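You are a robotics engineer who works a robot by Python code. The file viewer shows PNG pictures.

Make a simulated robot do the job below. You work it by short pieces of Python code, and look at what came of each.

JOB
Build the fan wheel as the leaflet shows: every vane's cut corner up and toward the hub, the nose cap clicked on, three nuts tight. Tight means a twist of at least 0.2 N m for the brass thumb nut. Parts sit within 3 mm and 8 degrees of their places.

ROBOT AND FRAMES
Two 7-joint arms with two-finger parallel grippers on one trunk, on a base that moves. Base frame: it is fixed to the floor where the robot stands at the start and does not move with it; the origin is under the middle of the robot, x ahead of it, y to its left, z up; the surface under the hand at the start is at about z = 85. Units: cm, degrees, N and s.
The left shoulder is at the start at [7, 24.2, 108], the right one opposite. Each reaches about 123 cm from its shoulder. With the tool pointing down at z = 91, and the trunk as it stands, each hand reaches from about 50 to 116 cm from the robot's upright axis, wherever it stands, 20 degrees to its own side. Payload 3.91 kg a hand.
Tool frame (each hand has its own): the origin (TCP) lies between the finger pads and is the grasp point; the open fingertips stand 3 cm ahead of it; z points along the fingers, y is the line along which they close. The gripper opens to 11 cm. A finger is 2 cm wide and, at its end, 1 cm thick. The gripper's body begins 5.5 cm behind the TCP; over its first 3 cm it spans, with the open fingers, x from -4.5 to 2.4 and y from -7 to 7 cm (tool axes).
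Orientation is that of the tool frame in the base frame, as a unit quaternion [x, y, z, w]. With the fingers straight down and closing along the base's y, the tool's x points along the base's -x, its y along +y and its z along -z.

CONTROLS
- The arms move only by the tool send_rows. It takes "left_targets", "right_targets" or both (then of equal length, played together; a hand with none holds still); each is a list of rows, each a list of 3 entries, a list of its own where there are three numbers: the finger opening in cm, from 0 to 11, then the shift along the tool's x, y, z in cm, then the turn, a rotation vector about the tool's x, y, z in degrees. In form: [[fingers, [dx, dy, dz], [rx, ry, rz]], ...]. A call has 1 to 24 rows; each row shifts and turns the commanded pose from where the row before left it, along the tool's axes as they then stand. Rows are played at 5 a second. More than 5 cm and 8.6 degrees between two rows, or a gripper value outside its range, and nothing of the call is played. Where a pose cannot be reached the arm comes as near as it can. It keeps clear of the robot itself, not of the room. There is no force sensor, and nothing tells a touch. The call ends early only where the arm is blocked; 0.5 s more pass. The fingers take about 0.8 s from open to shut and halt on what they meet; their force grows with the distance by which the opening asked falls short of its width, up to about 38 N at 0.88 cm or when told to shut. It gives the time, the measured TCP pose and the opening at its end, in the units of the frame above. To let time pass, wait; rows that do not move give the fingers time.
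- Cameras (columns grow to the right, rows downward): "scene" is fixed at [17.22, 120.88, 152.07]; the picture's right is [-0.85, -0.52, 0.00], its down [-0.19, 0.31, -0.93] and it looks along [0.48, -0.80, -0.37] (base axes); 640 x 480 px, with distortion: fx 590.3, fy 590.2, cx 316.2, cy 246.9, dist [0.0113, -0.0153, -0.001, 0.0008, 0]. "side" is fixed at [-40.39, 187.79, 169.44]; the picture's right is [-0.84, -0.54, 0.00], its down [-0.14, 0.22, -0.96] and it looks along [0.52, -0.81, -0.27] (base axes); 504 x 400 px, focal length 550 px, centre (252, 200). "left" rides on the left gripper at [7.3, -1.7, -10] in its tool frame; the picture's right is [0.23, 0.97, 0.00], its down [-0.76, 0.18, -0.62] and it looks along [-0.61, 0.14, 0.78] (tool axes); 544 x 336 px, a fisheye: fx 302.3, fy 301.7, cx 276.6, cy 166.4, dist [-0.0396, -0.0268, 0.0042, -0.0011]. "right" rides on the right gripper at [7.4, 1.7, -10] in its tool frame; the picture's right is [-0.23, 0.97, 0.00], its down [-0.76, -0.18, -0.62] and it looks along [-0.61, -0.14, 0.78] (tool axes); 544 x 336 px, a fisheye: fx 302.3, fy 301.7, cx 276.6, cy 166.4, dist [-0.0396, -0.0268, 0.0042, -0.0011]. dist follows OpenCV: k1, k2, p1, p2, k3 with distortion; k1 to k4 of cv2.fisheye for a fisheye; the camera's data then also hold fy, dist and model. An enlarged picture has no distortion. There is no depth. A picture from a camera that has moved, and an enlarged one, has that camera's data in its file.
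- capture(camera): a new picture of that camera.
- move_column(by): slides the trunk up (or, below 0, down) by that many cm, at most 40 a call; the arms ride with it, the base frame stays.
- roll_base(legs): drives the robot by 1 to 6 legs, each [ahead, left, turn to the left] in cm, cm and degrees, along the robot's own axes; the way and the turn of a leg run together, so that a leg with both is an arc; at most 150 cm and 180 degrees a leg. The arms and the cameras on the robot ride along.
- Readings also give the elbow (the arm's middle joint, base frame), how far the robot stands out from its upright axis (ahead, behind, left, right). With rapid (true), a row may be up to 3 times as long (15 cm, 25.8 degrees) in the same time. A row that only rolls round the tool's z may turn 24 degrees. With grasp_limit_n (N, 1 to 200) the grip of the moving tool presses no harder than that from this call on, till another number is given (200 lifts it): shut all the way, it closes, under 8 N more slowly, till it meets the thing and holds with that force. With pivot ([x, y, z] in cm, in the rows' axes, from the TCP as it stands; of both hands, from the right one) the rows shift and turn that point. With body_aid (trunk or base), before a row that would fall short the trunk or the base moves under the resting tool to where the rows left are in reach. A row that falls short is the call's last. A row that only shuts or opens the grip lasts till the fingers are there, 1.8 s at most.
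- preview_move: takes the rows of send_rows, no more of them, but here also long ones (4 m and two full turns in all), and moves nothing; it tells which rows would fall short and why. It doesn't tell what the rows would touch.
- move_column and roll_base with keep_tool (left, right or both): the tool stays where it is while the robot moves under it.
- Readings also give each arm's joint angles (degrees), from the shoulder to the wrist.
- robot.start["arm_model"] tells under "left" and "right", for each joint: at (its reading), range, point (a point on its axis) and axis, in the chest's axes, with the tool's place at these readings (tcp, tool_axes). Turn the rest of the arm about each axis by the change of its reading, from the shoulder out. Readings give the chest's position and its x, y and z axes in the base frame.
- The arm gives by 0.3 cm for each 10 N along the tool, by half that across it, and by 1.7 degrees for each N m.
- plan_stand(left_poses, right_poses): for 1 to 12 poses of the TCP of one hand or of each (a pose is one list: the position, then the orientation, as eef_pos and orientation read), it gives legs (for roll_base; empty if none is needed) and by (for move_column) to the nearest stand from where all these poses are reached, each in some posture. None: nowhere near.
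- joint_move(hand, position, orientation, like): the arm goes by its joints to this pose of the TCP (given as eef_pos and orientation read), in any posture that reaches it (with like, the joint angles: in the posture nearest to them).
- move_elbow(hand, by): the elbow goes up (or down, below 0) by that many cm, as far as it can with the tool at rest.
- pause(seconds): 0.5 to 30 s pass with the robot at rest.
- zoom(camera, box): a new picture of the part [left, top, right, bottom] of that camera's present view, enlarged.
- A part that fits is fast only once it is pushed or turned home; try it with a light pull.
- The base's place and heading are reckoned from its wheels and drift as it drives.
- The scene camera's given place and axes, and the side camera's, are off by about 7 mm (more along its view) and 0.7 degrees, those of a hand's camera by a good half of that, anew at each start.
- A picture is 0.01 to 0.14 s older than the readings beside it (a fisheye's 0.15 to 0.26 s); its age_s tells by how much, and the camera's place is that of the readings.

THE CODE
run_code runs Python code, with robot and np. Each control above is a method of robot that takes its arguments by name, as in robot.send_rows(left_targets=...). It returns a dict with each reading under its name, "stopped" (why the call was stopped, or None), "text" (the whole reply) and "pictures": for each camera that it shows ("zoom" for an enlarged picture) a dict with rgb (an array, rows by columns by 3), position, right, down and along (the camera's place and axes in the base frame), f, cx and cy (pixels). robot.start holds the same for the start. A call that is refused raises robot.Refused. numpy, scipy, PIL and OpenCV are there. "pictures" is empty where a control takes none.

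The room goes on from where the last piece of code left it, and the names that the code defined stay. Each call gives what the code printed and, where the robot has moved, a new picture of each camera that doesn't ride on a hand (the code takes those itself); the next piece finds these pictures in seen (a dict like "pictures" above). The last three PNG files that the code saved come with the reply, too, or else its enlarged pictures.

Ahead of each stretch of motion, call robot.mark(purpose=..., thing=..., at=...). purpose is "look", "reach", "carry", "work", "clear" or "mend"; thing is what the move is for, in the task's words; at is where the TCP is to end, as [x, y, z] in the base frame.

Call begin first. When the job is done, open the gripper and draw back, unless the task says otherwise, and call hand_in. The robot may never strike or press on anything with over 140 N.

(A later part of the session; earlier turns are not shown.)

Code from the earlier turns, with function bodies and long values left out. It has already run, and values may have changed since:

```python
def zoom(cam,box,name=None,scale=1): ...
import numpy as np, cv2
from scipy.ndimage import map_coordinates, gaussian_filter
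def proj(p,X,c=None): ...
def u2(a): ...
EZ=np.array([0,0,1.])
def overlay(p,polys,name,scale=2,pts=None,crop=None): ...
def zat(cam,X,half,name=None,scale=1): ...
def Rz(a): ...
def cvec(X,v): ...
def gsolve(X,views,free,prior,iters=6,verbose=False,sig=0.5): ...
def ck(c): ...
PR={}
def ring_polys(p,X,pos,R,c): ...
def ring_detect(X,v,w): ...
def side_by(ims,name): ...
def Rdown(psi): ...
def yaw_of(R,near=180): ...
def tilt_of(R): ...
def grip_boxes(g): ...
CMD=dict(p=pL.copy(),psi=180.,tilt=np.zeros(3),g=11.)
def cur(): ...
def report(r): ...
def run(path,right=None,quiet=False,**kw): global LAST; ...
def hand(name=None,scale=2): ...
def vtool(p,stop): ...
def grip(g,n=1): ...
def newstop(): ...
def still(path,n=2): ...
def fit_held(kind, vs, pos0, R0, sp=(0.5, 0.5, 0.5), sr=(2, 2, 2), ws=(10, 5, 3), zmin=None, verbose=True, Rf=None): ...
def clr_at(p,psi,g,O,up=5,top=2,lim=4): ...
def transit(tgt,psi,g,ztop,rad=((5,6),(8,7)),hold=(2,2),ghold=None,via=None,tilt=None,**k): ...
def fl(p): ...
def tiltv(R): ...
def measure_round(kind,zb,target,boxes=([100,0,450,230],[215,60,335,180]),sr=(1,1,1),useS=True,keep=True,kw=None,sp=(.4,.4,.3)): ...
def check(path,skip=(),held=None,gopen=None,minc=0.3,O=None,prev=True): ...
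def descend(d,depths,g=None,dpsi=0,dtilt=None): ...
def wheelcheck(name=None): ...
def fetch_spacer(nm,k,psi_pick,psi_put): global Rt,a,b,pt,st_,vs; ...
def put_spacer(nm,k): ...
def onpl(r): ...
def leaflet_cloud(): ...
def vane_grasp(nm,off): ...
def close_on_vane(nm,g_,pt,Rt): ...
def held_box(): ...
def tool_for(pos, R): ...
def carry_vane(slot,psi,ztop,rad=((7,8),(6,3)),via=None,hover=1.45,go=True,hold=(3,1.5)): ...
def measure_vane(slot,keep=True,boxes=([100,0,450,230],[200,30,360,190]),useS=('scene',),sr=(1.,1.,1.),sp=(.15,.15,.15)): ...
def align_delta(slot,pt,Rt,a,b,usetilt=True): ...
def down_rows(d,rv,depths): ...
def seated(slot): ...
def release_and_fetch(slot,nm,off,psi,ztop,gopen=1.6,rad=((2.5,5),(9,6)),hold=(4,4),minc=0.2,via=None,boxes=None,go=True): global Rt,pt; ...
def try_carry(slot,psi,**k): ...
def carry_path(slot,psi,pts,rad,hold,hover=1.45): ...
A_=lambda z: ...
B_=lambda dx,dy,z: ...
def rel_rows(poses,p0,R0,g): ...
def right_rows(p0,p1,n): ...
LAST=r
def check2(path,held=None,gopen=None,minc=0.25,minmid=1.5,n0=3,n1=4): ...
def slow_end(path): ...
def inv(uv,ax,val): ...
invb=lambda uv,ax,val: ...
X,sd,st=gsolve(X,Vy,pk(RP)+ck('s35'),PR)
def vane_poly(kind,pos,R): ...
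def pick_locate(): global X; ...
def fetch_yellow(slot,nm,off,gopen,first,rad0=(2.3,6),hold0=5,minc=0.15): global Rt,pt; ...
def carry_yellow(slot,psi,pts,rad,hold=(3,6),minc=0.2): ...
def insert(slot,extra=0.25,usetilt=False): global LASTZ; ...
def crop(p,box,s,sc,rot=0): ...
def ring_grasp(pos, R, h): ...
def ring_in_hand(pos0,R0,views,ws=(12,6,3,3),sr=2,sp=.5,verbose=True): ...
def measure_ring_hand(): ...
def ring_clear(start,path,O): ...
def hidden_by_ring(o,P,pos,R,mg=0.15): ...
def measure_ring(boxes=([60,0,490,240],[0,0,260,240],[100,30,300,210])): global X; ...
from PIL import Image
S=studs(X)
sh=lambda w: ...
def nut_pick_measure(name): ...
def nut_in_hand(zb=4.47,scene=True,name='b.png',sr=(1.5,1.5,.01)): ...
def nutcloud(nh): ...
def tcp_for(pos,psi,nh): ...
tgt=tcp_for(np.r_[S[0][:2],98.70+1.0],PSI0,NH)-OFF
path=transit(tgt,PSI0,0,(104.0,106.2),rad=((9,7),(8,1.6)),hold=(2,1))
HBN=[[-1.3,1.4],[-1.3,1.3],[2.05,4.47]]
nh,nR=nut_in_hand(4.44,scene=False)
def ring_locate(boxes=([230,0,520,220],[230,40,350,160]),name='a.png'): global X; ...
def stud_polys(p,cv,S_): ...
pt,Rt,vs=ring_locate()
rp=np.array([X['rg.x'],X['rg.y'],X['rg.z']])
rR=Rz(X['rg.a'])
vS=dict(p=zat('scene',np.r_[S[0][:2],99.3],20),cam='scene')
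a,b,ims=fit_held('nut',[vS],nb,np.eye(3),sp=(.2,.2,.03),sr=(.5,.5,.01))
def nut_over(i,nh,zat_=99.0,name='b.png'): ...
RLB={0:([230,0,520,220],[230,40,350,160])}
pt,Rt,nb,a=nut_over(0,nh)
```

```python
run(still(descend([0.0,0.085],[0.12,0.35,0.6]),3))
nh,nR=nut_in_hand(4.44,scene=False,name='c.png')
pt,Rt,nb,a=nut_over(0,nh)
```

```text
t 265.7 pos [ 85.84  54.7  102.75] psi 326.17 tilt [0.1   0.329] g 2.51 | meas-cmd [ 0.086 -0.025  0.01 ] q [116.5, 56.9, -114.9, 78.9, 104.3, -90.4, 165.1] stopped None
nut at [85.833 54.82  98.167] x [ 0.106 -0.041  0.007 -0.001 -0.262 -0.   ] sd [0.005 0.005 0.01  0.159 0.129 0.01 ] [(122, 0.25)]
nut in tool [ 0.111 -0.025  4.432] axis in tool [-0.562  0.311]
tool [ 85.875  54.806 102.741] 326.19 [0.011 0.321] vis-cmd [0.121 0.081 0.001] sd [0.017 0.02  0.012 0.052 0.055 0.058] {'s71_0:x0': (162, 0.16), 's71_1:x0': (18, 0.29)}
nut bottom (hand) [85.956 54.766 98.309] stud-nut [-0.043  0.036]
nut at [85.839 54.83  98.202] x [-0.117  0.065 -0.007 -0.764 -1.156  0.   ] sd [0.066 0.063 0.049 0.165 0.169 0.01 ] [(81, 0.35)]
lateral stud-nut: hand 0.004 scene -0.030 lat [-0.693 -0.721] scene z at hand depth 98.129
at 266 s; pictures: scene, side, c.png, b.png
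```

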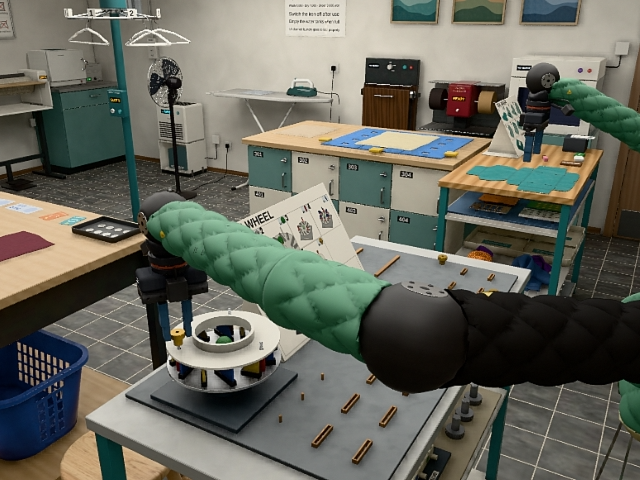

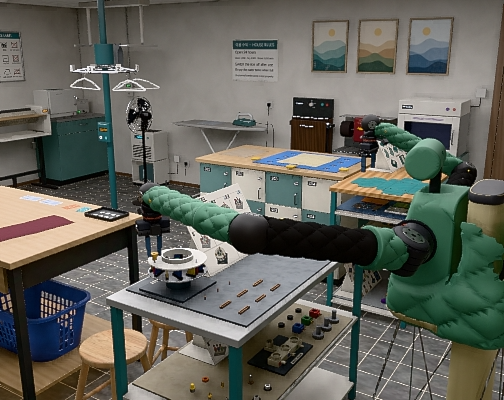

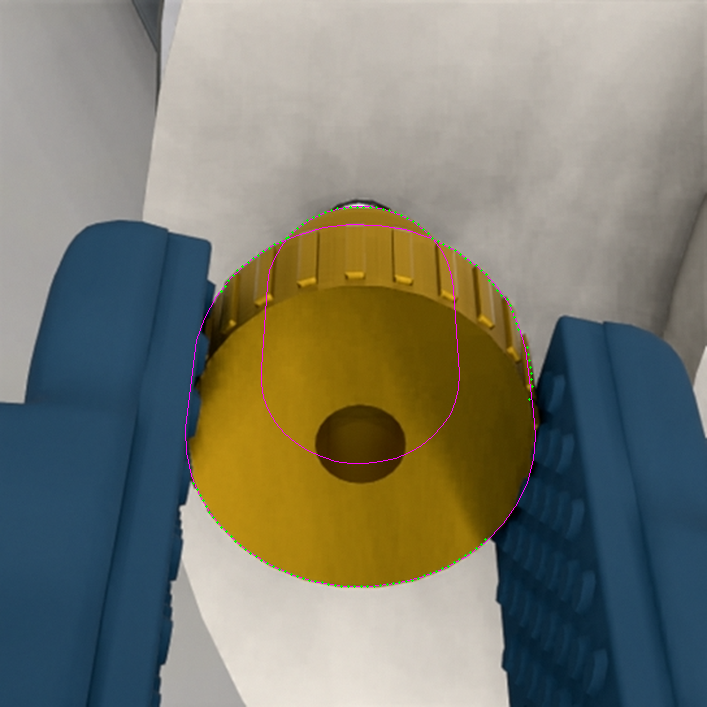

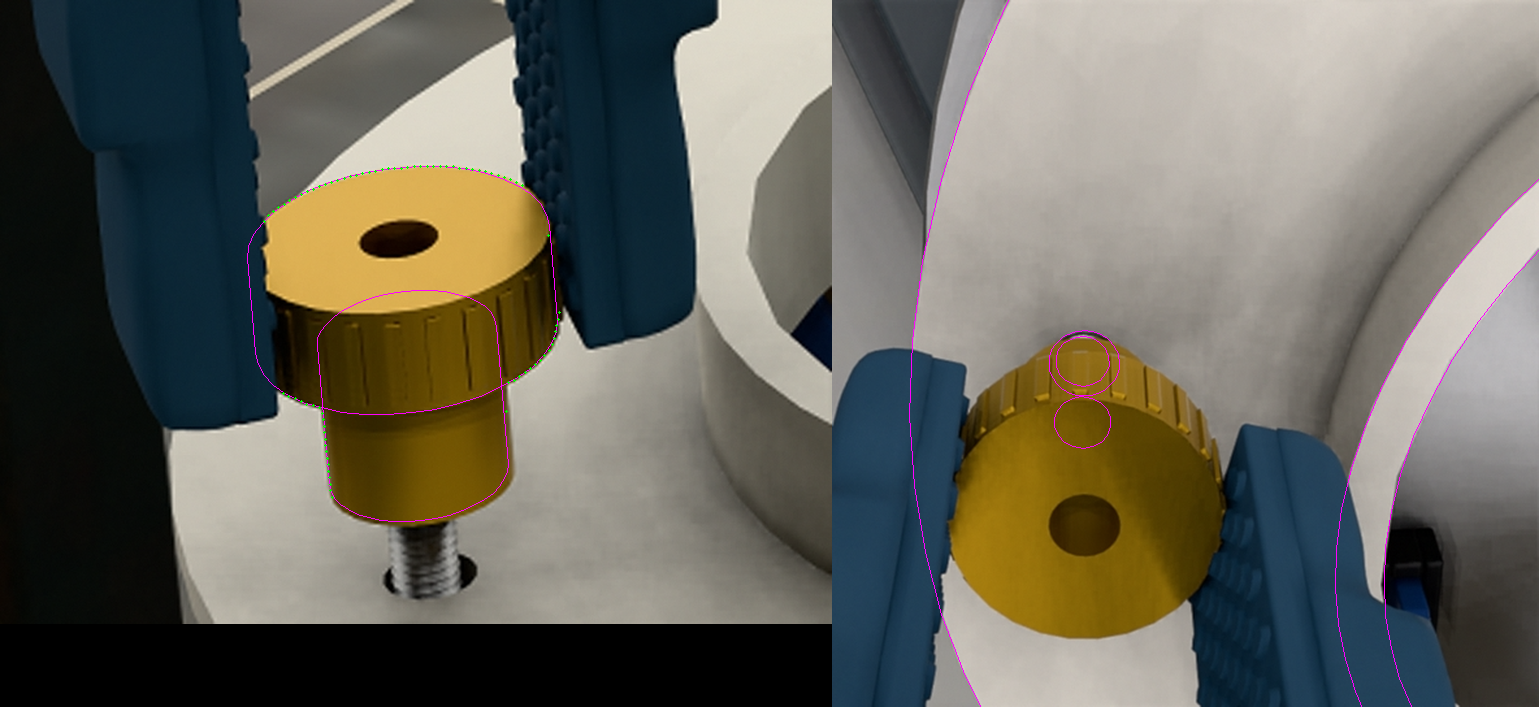

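```python
run(still(descend([-0.02,0.01],[0.25,0.45,0.6]),3))
nh,nR=nut_in_hand(4.44,scene=False,name='c.png')
pt,Rt,nb,a=nut_over(0,nh)
```

```text
t 267.0 pos [ 85.89  54.84 102.21] psi 326.17 tilt [0. 0.] g 2.51 | meas-cmd [0.156 0.105 0.07 ] q [116.1, 57.1, -114.8, 79.2, 104.0, -89.8, 165.3] stopped None
nut at [85.882 54.728 97.649] x [ 0.145 -0.064 -0.02  -0.125 -0.782 -0.   ] sd [0.005 0.005 0.01  0.156 0.126 0.01 ] [(122, 0.23)]
nut in tool [ 0.155 -0.028  4.46 ] axis in tool [-0.789  0.354]
tool [ 85.9    54.814 102.199] 326.13 [0.015 0.05 ] vis-cmd [0.166 0.079 0.059] sd [0.016 0.019 0.012 0.051 0.055 0.058] {'s73_0:x0': (155, 0.13), 's73_1:x0': (17, 0.35)}
nut bottom (hand) [86.04  54.752 97.738] stud-nut [-0.127  0.049]
nut at [85.93  54.796 97.592] x [-0.11   0.044 -0.046 -0.85  -0.956  0.   ] sd [0.067 0.063 0.05  0.187 0.281 0.01 ] [(72, 0.24)]
lateral stud-nut: hand 0.053 scene 0.008 lat [-0.693 -0.721] scene z at hand depth 97.529
at 267 s; pictures: scene, side, c.png, b.png
```

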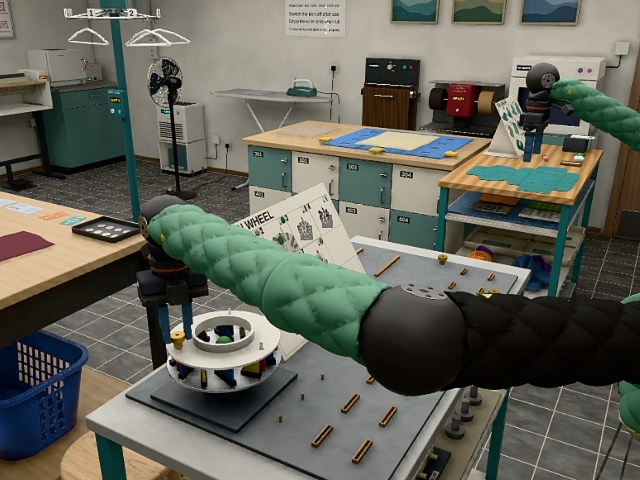

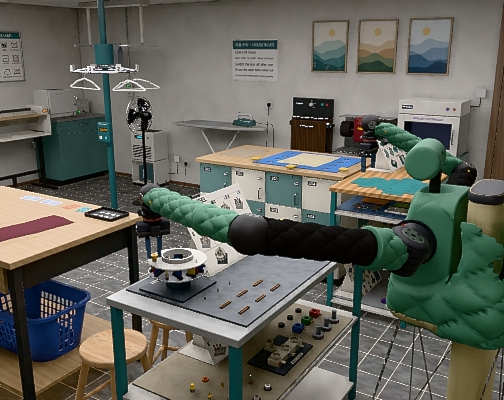

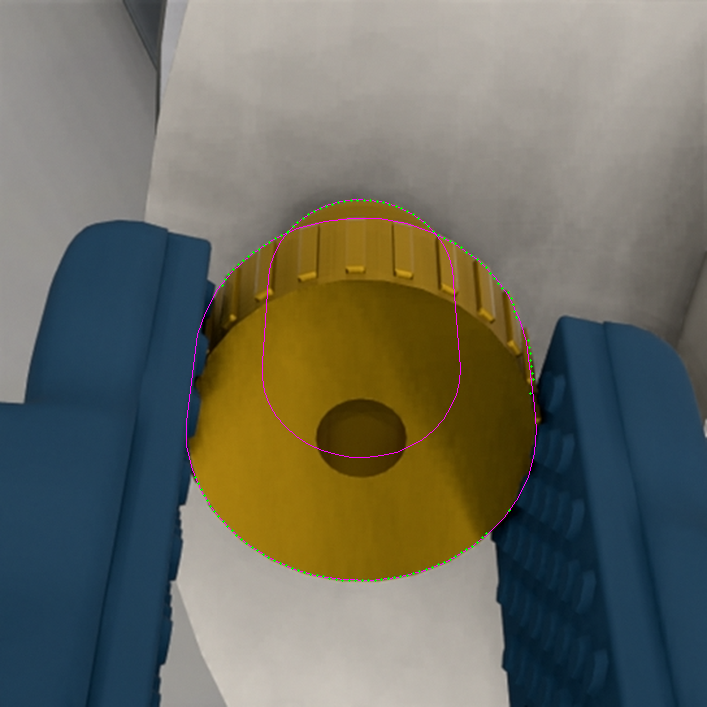

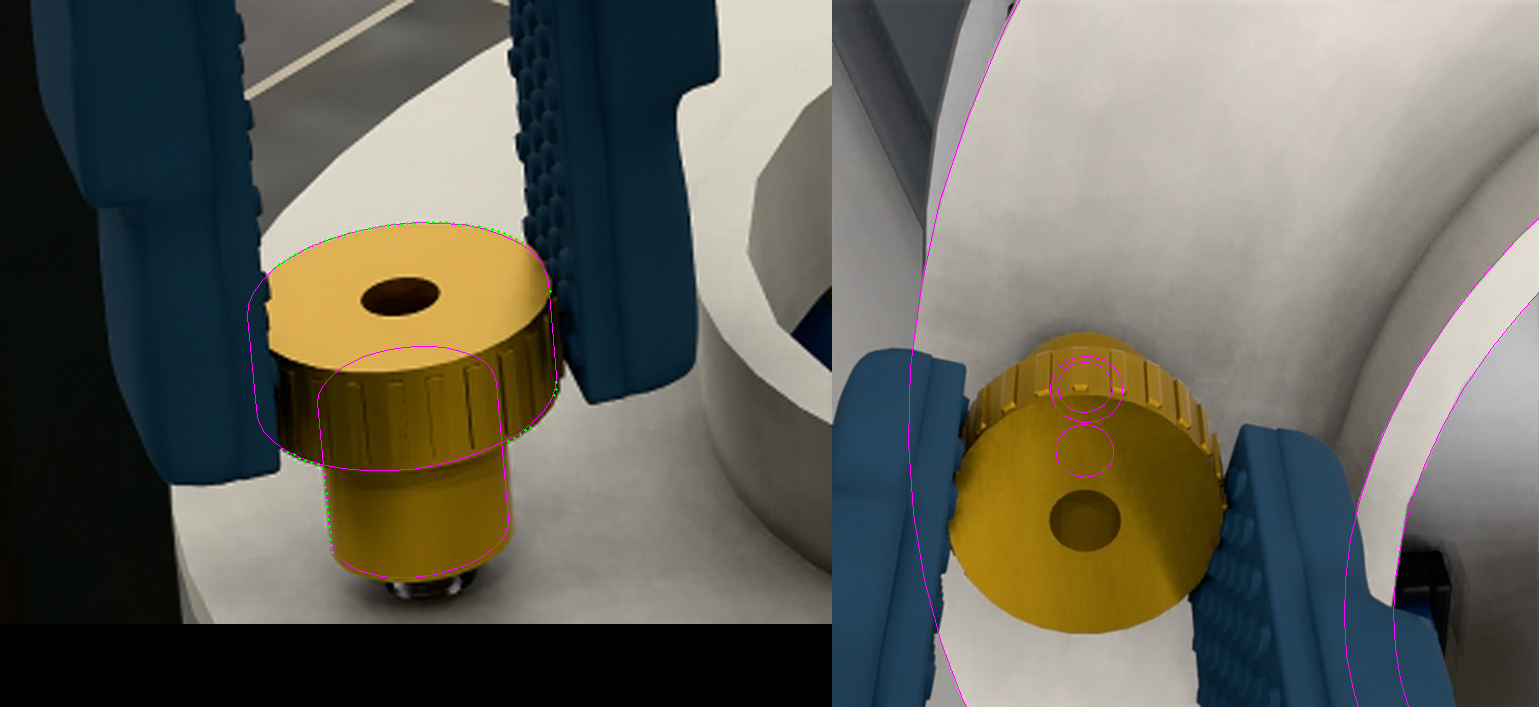

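```python
def twist_rows(total,dz,g,step=23.5,ease=True):
    # clockwise (seen from above) for total>0; small first and last rows carry the shift
    sgn=np.sign(total);T=abs(total)
    ends=[8.4,8.4] if ease else []
    n=int(np.ceil((T-sum(ends))/step));mid=[(T-sum(ends))/n]*n
    angs=([ends[0]]+mid+[ends[1]]) if ease else mid
    rows=[[g,[0,0,0],[0,0,float(sgn*a_)]] for a_ in angs]
    return rows
def send_tw(rows,piv,**kw):
    global LAST
    r=robot.send_rows(left_targets=rows,pivot=[float(piv[0]),float(piv[1]),0.],**kw);LAST=r
    pv_=np.r_[piv[:2],0.]
    for g,sft,rv in rows:
        R=Rdown(CMD['psi']);ax=CMD['p']+R@pv_+R@np.array(sft,float)
        CMD['psi']=CMD['psi']-rv[2];CMD['p']=ax-Rdown(CMD['psi'])@pv_;CMD['g']=g
    report(r)
    if r['stopped'] or 'short' in r['text']: print('!!',r['text'])
    return r
PIV=np.array([0.08,-0.02])
rows=twist_rows(330,0,0)
for r_w in rows: r_w[1][2]=0.2/len(rows)
print(len(rows),robot.preview_move(left_targets=rows,pivot=[0.08,-0.02,0])['text'])
robot.mark(purpose='work',thing='brass thumb nut',at=[float(v) for v in CMD['p']-0.2*EZ])
try:
    r=send_tw(rows+[[0,[0,0,0],[0,0,0]]]*2,PIV)
except robot.Refused as e: print('refused',e)
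```

```text
16 every row is in reach
t 270.7 pos [ 85.7   54.75 102.17] psi -4.01 tilt [-0.008 -0.229] g 2.51 | meas-cmd [-0.03   0.057  0.23 ] q [106.9, 58.7, -100.6, 79.5, 97.6, -94.9, -163.7] stopped None
at 271 s; pictures: scene, side
```

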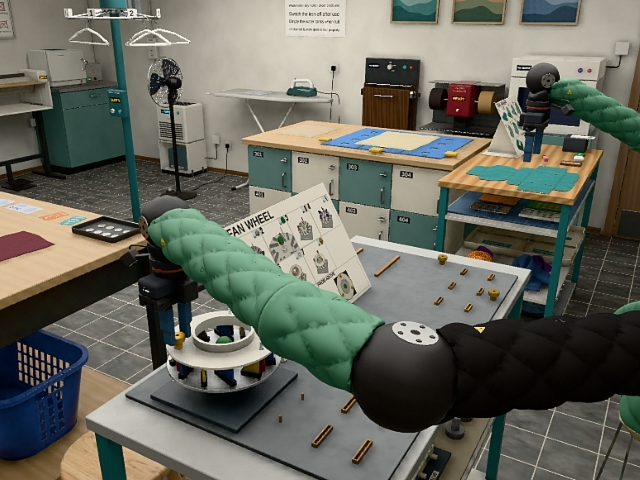

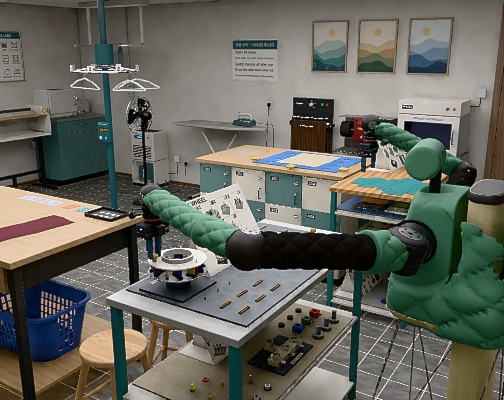

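```python
nh,nR=nut_in_hand(4.44,scene=False,name='c.png')
RLB[0]=([230,0,520,260],[230,40,350,160])
pt,Rt,nb,a=nut_over(0,nh)
```

```text
nut at [85.913 54.76  97.709] x [ 0.153  0.017 -0.002  0.302 -0.69   0.   ] sd [0.005 0.005 0.01  0.178 0.125 0.01 ] [(123, 0.2)]
nut in tool [ 0.152 -0.028  4.443] axis in tool [-0.433  0.375]
tool [ 85.945  54.665 102.024] -3.85 [-0.045 -0.264] vis-cmd [ 0.215 -0.028  0.084] sd [0.025 0.024 0.02  0.068 0.069 0.073] {'s75_0:x0': (100, 0.23), 's75_1:x0': (7, 0.94)}
nut bottom (hand) [86.119 54.679 97.582] stud-nut [-0.206  0.122]
nut at [86.03  54.649 97.325] x [-0.089 -0.03  -0.157 -0.101  0.515  0.   ] sd [0.067 0.066 0.056 0.311 0.186 0.01 ] [(61, 0.15)]
lateral stud-nut: hand 0.055 scene -0.029 lat [-0.693 -0.721] scene z at hand depth 97.300
at 271 s; pictures: c.png, b.png
```

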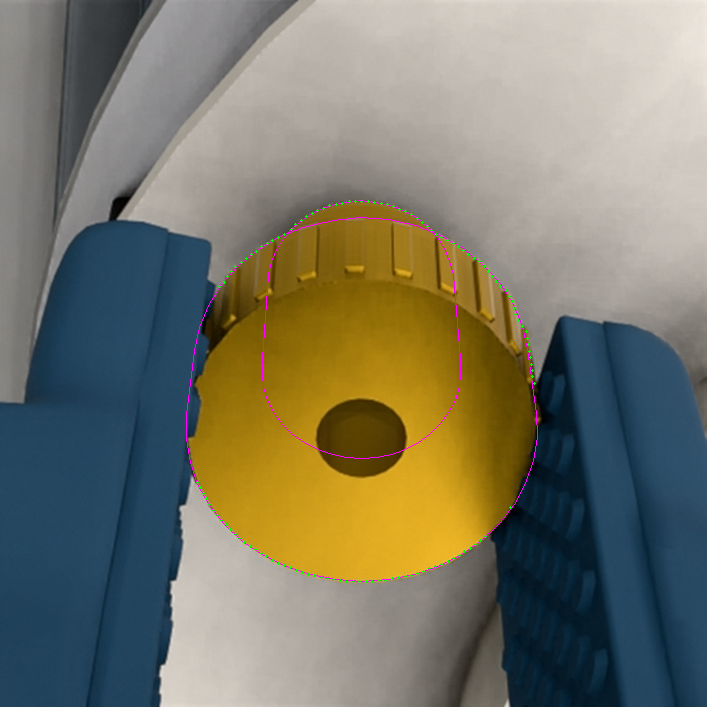

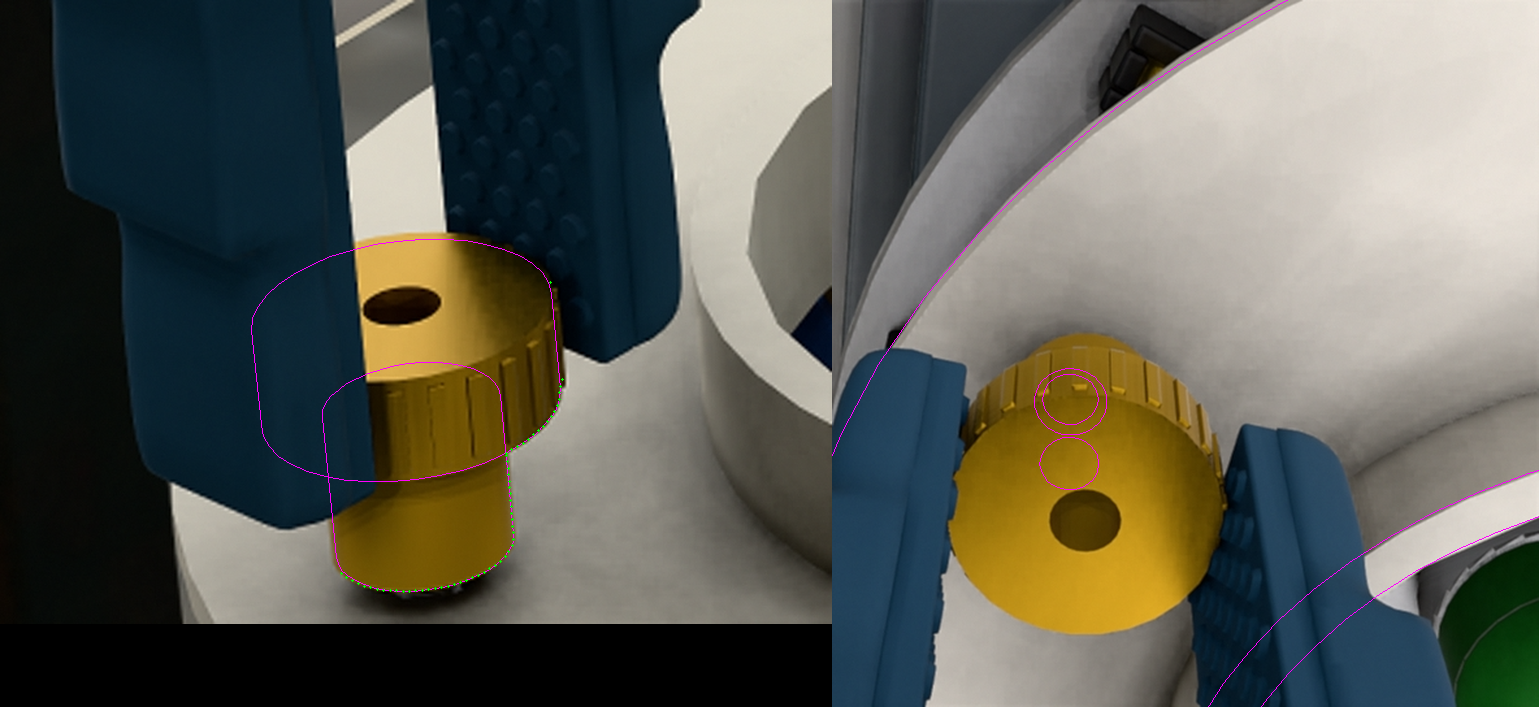

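```python
def roll_rows(p1,psi1,g,step=23.6):
    # straight shift to p1 spread over rolling rows, gentle first and last row
    p0,a0,t0,g0=cur();T=psi1-a0;sg=np.sign(T);e=12.0
    n=max(int(np.ceil((abs(T)-2*e)/step)),0)
    angs=np.r_[e,[(abs(T)-2*e)/n]*n,e] if n else np.array([abs(T)/2]*2)
    f=np.cumsum(angs)/abs(T)
    return [(p0+(np.asarray(p1)-p0)*k,a0+T*k,t0,g) for k in f]
NB={}
def nut_top(i,name=None):
    # height of the nut from the bore's centre in the scene picture
    z=zat('scene',np.r_[S[i][:2],98.6],18);return z
AX=np.array([85.83,54.715])
def stroke(ax,zs,a_hi,a_lo,dz=0.095,gopen=3.15,force=18,quiet=False):
    robot.mark(purpose='work',thing='brass thumb nut',at=[float(ax[0]),float(ax[1]),float(zs-dz)])
    sv=dict(CMD);P=grip(gopen,1);CMD['g']=gopen
    P+=roll_rows(np.r_[ax,zs],a_hi,gopen);CMD.update(sv)
    run(P,quiet=True)
    sv=dict(CMD);P=grip(0,1);CMD['g']=0
    P+=roll_rows(np.r_[ax,zs-dz],a_lo,0);CMD.update(sv)
    return run(P,grasp_limit_n=force,quiet=quiet)
r=stroke(AX,101.97,326,-6)
def look_nut(i,name='b.png'):
    p=zoom('left',[222,70,322,160]);z=zat('scene',np.r_[S[i][:2],98.6],18)
    side_by([Image.fromarray(p['rgb']),Image.fromarray(z['rgb'])],name);return p,z
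p,z=look_nut(0)
```

```text
t 279.3 pos [ 85.91  54.77 101.9 ] psi -6.31 tilt [-0.121 -0.108] g 2.36 | meas-cmd [0.08  0.055 0.025] q [106.8, 58.6, -100.4, 79.2, 97.8, -95.1, -166.1] stopped None
at 279 s; pictures: scene, side, b.png
```

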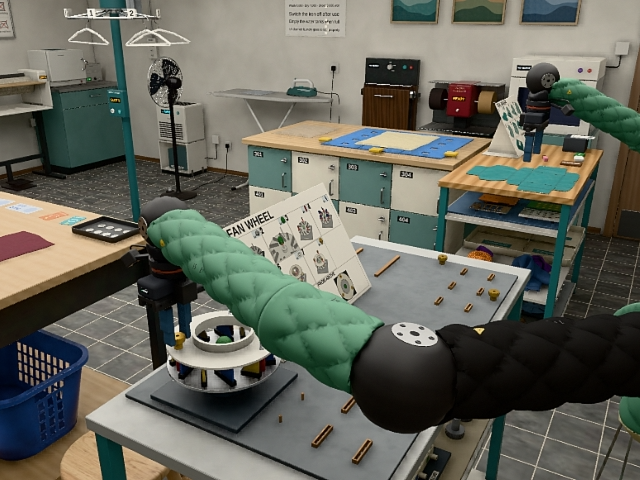

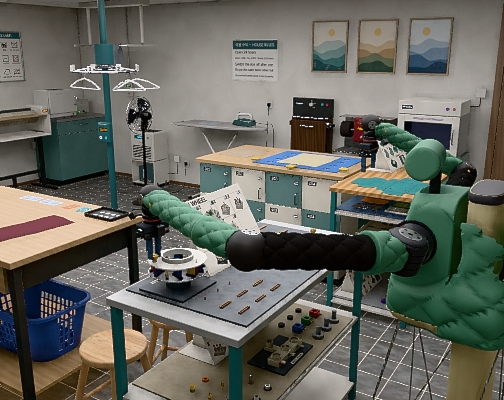

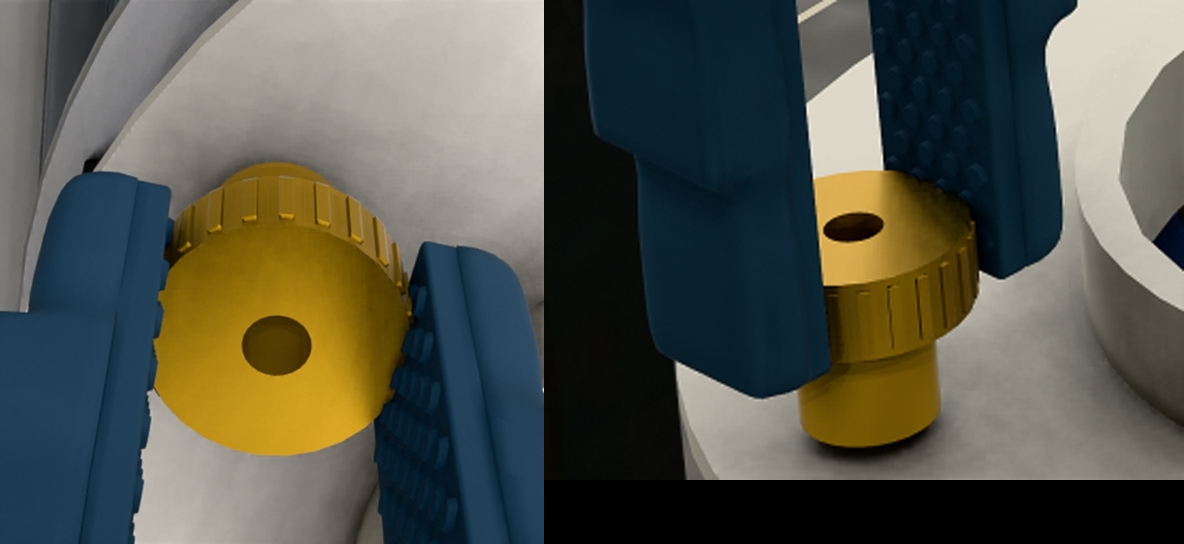

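```python
import cv2
def nut_h(i,z=None,guess=99.7):
    z=z or zat('scene',np.r_[S[i][:2],98.6],18);cv_=cvec(X,dict(p=z,cam='scene'))
    u,v=proj(z,[np.r_[S[i][:2],guess]],cv_)[0];g=z['rgb'].astype(float)[:,:,0]
    sc=abs(proj(z,[np.r_[S[i][:2],guess+1]],cv_)[0][1]-v)
    x0,x1,y0,y1=int(u-.6*sc),int(u+.6*sc),int(v-.55*sc),int(v+.55*sc)
    sub=g[y0:y1,x0:x1];thr=(np.percentile(sub,4)+np.percentile(sub,70))/2
    n,lab,st,ce=cv2.connectedComponentsWithStats((sub<thr).astype(np.uint8))
    k=[j for j in range(1,n) if st[j,0]>0 and st[j,1]>0 and st[j,0]+st[j,2]<sub.shape[1] and st[j,1]+st[j,3]<sub.shape[0]]
    if not k: print('bore not found');return None
    j=max(k,key=lambda j:st[j,4]);c=ce[j]+[x0,y0]
    zz=np.linspace(98.5,101.5,601);P=proj(z,[np.r_[S[i][:2],t] for t in zz],cv_);m=np.argmin(np.abs(P[:,1]-c[1]))
    print('nut top z %.3f  lateral %.3f  size'%(zz[m],(c[0]-P[m,0])/sc),st[j,2:4]/sc);return zz[m]
nut_h(0,z)
# ring hole for reference
cv_=cvec(X,dict(p=z,cam='scene'));print(proj(z,[np.r_[S[0][:2],t] for t in(97.16,98.16)],cv_))
z2=zat('scene',np.r_[S[0][:2],99.0],18);print(proj(z2,[np.r_[S[0][:2],t] for t in(97.16,98.16,99.7)],cvec(X,dict(p=z2,cam='scene')))*1.3);nut_h(0,z2)
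zat('side',np.r_[S[0][:2],98.3],12,'a.png',1.6)
```

```text
nut top z 99.765  lateral 0.014  size [0.791 0.376]
[[326.62  425.571]
 [319.556 349.795]]
[[424.606 573.262]
 [415.423 474.754]
 [401.156 321.696]]
nut top z 99.765  lateral 0.014  size [0.791 0.389]
at 279 s; pictures: a.png
```

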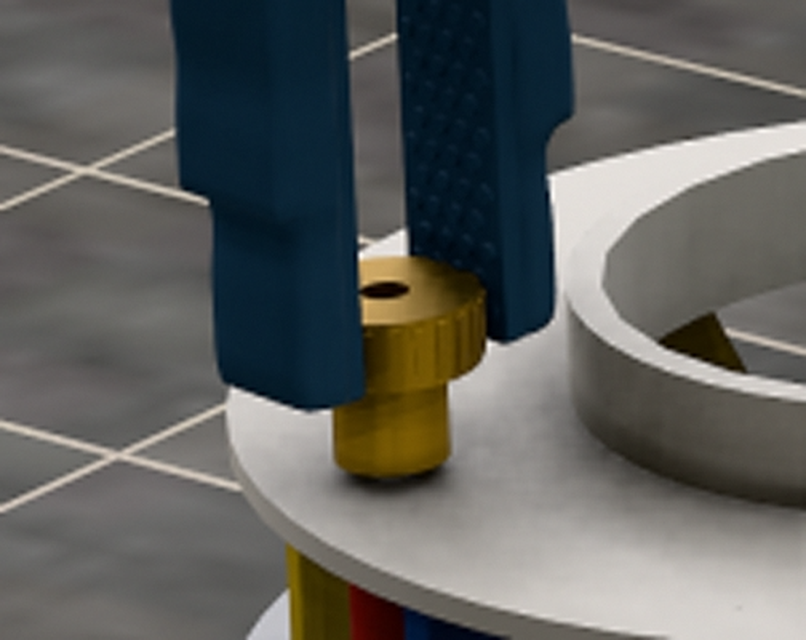

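```python
r=stroke(AX,101.93,326,-6);h3=nut_h(0)
if h3<99.70:
    r=stroke(AX,101.9,326,-6);h4=nut_h(0)
p,z=look_nut(0)
```

```text
t 288.3 pos [ 85.9   54.82 101.63] psi -5.96 tilt [ 0.114 -0.006] g 2.5 | meas-cmd [ 0.07   0.105 -0.205] q [107.0, 58.5, -101.0, 79.2, 97.8, -94.8, -165.8] stopped None
nut top z 99.675  lateral 0.015  size [0.791 0.376]
t 296.7 pos [ 85.93  54.71 101.66] psi -6.07 tilt [0.12  0.108] g 2.47 | meas-cmd [ 0.1   -0.005 -0.145] q [106.9, 58.7, -101.1, 79.4, 97.8, -94.6, -165.7] stopped None
nut top z 99.580  lateral 0.017  size [0.778 0.376]
at 297 s; pictures: scene, side, b.png
```

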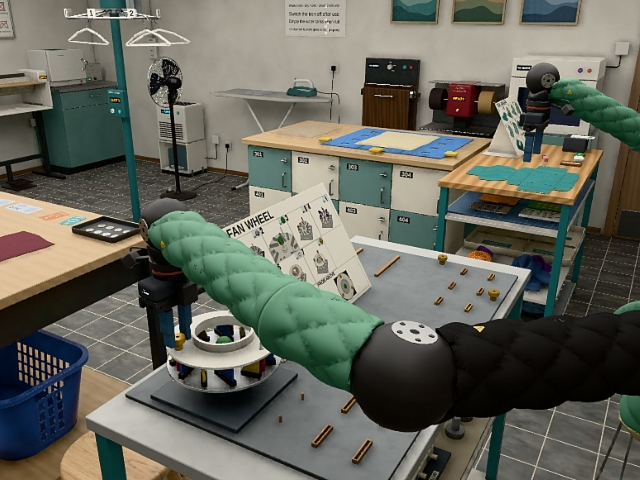

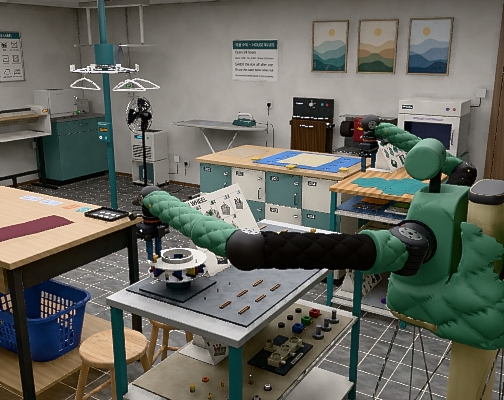

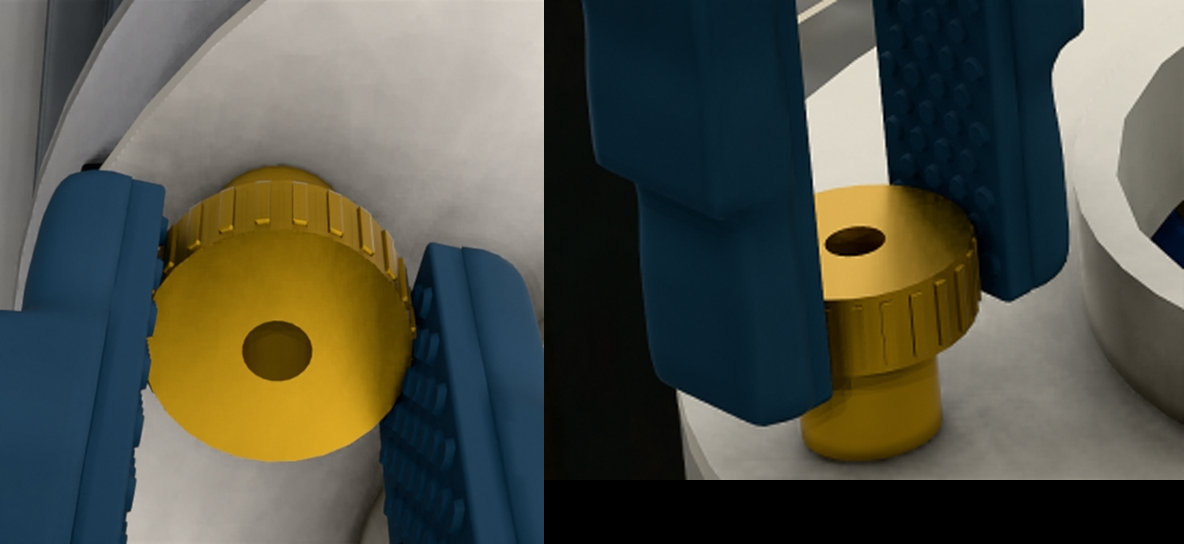

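```python
def regrip(ax,zs,a_hi,gopen=3.15,force=18):
    sv=dict(CMD);P=grip(gopen,1);CMD['g']=gopen
    P+=roll_rows(np.r_[ax,zs],a_hi,gopen);CMD.update(sv)
    run(P,quiet=True)
    return run(grip(0,1),grasp_limit_n=force)
def knurl(p=None):
    # angle of the ridges in the tool frame (mod 15 deg), from the near rim of the head
    p=p or zoom('left',[222,70,322,160]);s=newstop();v=dict(p=p,cam='left',stop=s);pt,Rt=vtool(p,s)
    a,b,ims=fit_held('nut',[v],pt+Rt@[0,0,4.44],np.eye(3),sp=(.3,.3,.3),sr=(.5,.5,.01),verbose=False)
    c=Rt.T@(a-pt);th=np.arange(-50,50,.25);g=p['rgb'].astype(float).mean(2);prof=0
    for h_ in np.linspace(1.6,2.15,8):
        P=[pt+Rt@(c+[0,0,-h_]+1.28*u2(t)) for t in th];uv=proj(p,P,cvec(X,v));prof=prof+map_coordinates(g,[uv[:,1],uv[:,0]],order=1)
    prof=prof/gaussian_filter(prof,40)-1
    e=np.abs(np.gradient(gaussian_filter(prof,1)));ph=np.angle((e*np.exp(1j*np.radians(th*24))).sum())
    return np.degrees(ph)/24,c,p
robot.mark(purpose='work',thing='brass thumb nut',at=[float(AX[0]),float(AX[1]),101.87])
regrip(AX,101.93,326,force=20)
k0,c0,p0_=knurl();print('knurl',k0,c0,nut_h(0))
run(roll_rows(np.r_[AX,101.88],326-180,0))
k1,c1,p1_=knurl();print('knurl',k1,c1,nut_h(0))
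side_by([Image.fromarray(q['rgb']) for q in(p0_,p1_,zat('scene',np.r_[S[0][:2],98.6],18))],'b.png')
```

```text
t 302.0 pos [ 85.95  54.74 101.69] psi 325.92 tilt [ 0.329 -0.101] g 2.38 | meas-cmd [ 0.12   0.025 -0.24 ] q [116.0, 57.1, -115.0, 79.5, 103.6, -89.5, 165.3] stopped None
nut top z 99.585  lateral 0.016  size [0.778 0.389]
knurl -5.7774594283468375 [ 0.205 -0.016  4.359] 99.585
t 304.4 pos [ 85.9   54.67 101.71] psi 146.17 tilt [0. 0.] g 2.38 | meas-cmd [ 0.07  -0.045 -0.17 ] q [109.9, 58.2, -105.8, 79.4, 99.8, -92.8, -13.9] stopped None
nut top z 99.550  lateral 0.014  size [0.778 0.389]
knurl 5.487088195197892 [ 0.044 -0.02   4.349] 99.55
at 304 s; pictures: scene, side, b.png
```

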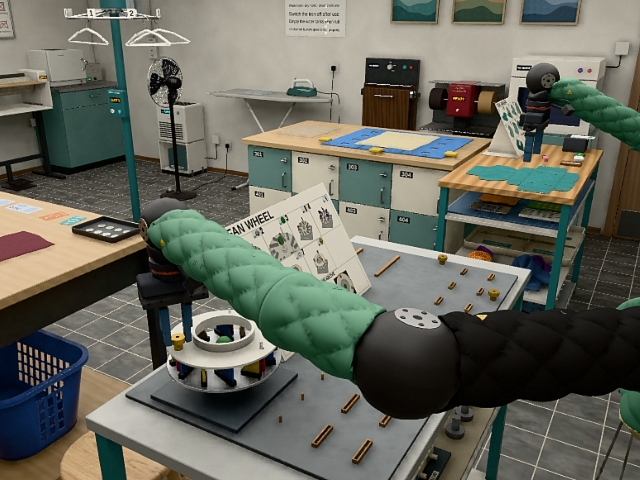

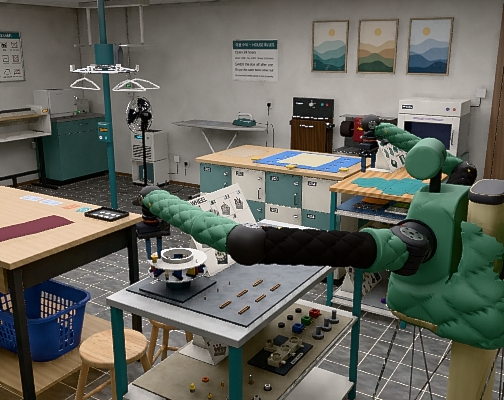

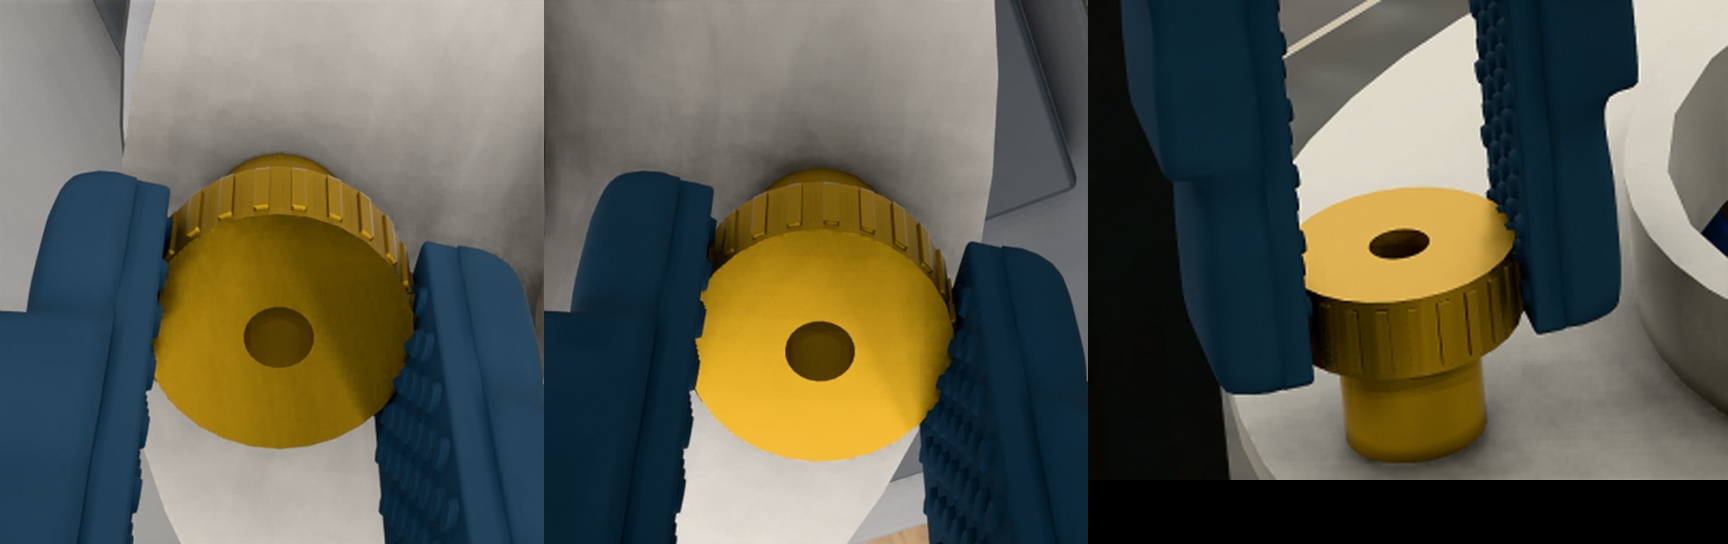

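```python
def cam_rot(pA,pB,mask=None):
    # rotation about the tool axis between two hand pictures, from tracked features outside the gripper
    g1=cv2.cvtColor(pA['rgb'],cv2.COLOR_RGB2GRAY);g2=cv2.cvtColor(pB['rgb'],cv2.COLOR_RGB2GRAY)
    f=cv2.goodFeaturesToTrack(g1,300,0.01,6,mask=mask)
    f2,ok,err=cv2.calcOpticalFlowPyrLK(g1,g2,f,None,winSize=(21,21),maxLevel=3)
    return f[ok[:,0]==1,0],f2[ok[:,0]==1,0]
p0,a0,t0,g0=cur()
P=grip(0,1)+[(p0,a0-d_,t0,0) for d_ in(4,10,16,21,25)]
r=run(P,grasp_limit_n=200)
hA=hand('a.png');print(hA.get('age_s'),hA.keys())
k2,c2,p2_=knurl();print('knurl',k2,c2,nut_h(0))
side_by([Image.fromarray(q['rgb']) for q in(p1_,p2_,zat('scene',np.r_[S[0][:2],98.6],18))],'b.png')
```

```text
t 305.9 pos [ 85.89  54.71 101.7 ] psi 121.85 tilt [0.267 0.245] g 2.44 | meas-cmd [ 0.06  -0.005 -0.18 ] q [110.1, 58.2, -105.6, 79.3, 99.6, -93.3, -38.1] stopped None
0.226 dict_keys(['position', 'right', 'down', 'along', 'f', 'cx', 'cy', 'fy', 'dist', 'model', 'age_s', 'rgb'])
nut top z 99.545  lateral 0.013  size [0.778 0.389]
knurl -1.533691895391419 [-0.041 -0.024  4.333] 99.545
at 306 s; pictures: scene, side, a.png, b.png
```

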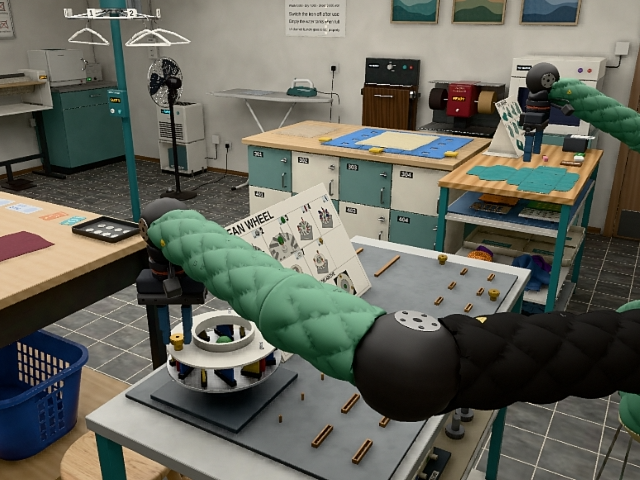

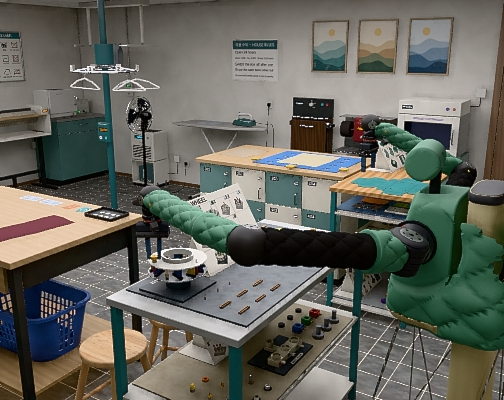

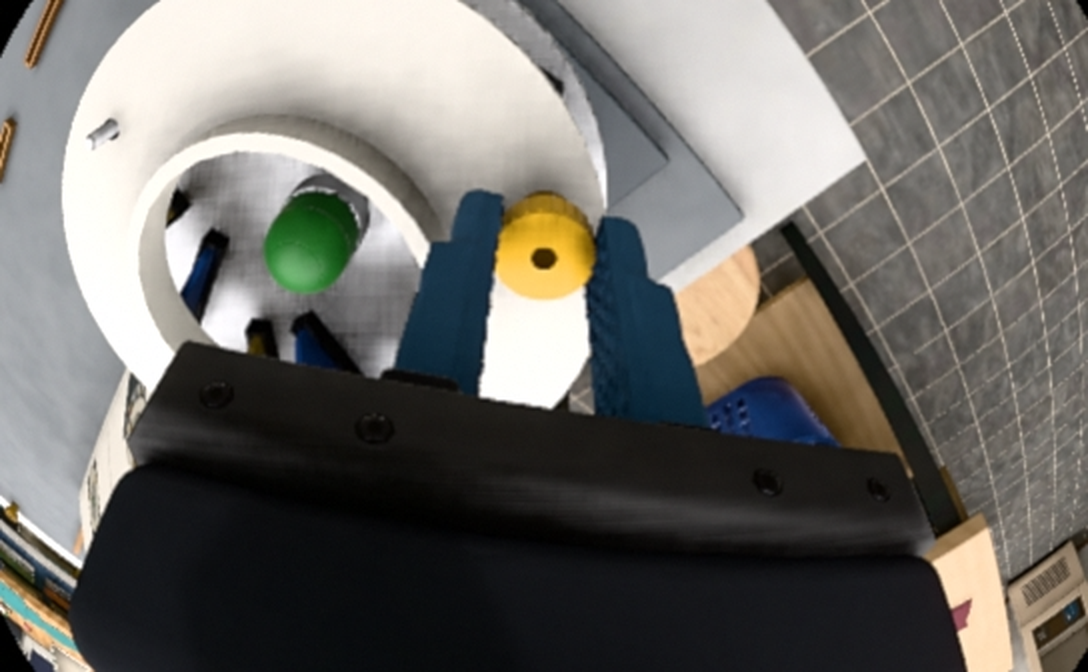

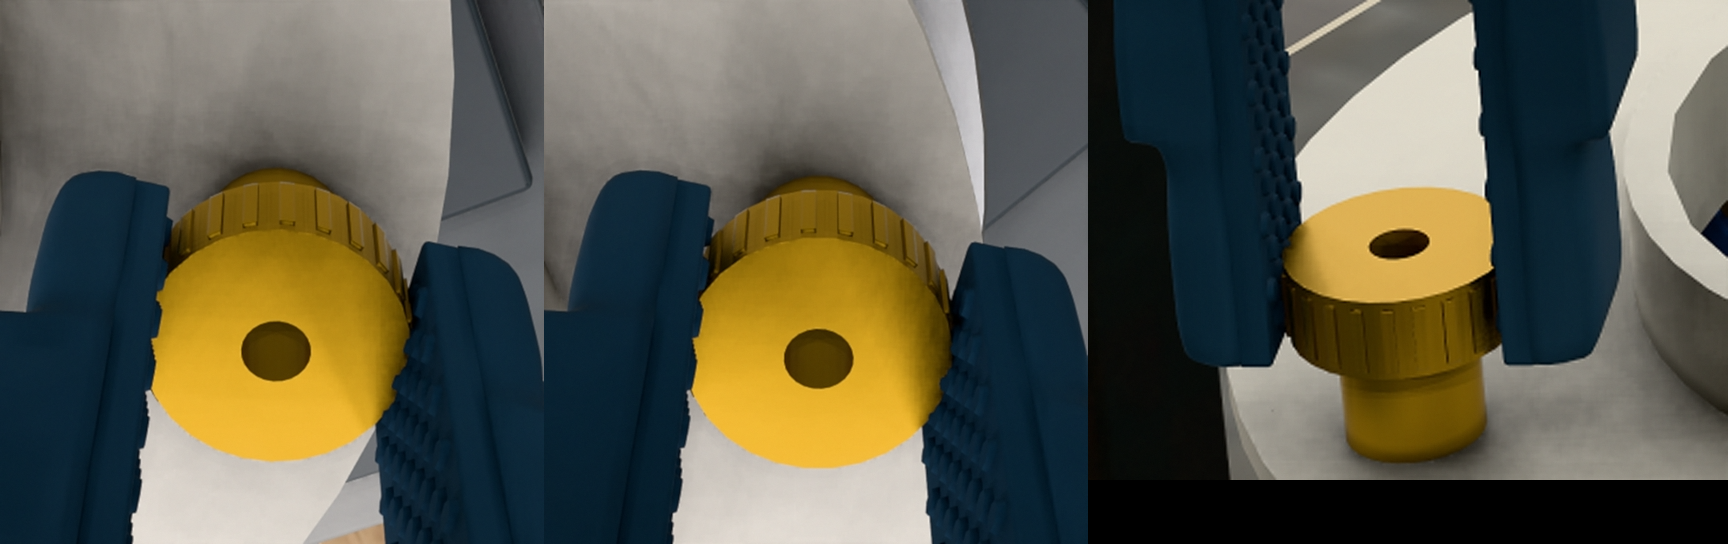

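```python
def box_polys(p,cv_,pt,Rt,b):
    out=[]
    for z_ in b[2]: out.append(proj(p,[pt+Rt@[x_,y_,z_] for x_,y_ in((b[0][0],b[1][0]),(b[0][1],b[1][0]),(b[0][1],b[1][1]),(b[0][0],b[1][1]),(b[0][0],b[1][0]))],cv_))
    for x_ in b[0]:
        for y_ in b[1]: out.append(proj(p,[pt+Rt@[x_,y_,z_] for z_ in b[2]],cv_))
    return out
pt=np.array([85.90,54.78,101.72]);Rt=Rdown(121.85);B=grip_boxes(2.44)
ims=[]
for cam,half in(('scene',60),('side',36)):
    z=zat(cam,pt+7*EZ,half);cv_=cvec(X,dict(p=z,cam=cam))
    ims.append(overlay(z,sum([box_polys(z,cv_,pt,Rt,B[k]) for k in('body','tip+','tip-')],[]),None,1.5))
side_by(ims,'a.png')
L=leaflet_cloud();print(L.min(0),L.max(0))
ims=[]
for cam,half in(('scene',70),('side',45)):
    z=zat(cam,np.array([87,30,103]),half);cv_=cvec(X,dict(p=z,cam=cam))
    ims.append(overlay(z,[proj(z,[[84.3+0.585*(t-98.67),34.4,t] for t in(90,100,107,112)],cv_)],None,1.5))
side_by(ims,'b.png')
```

```text
[77.004 -7.7   85.85 ] [ 93.    34.45 111.9 ]
at 306 s; pictures: a.png, b.png
```

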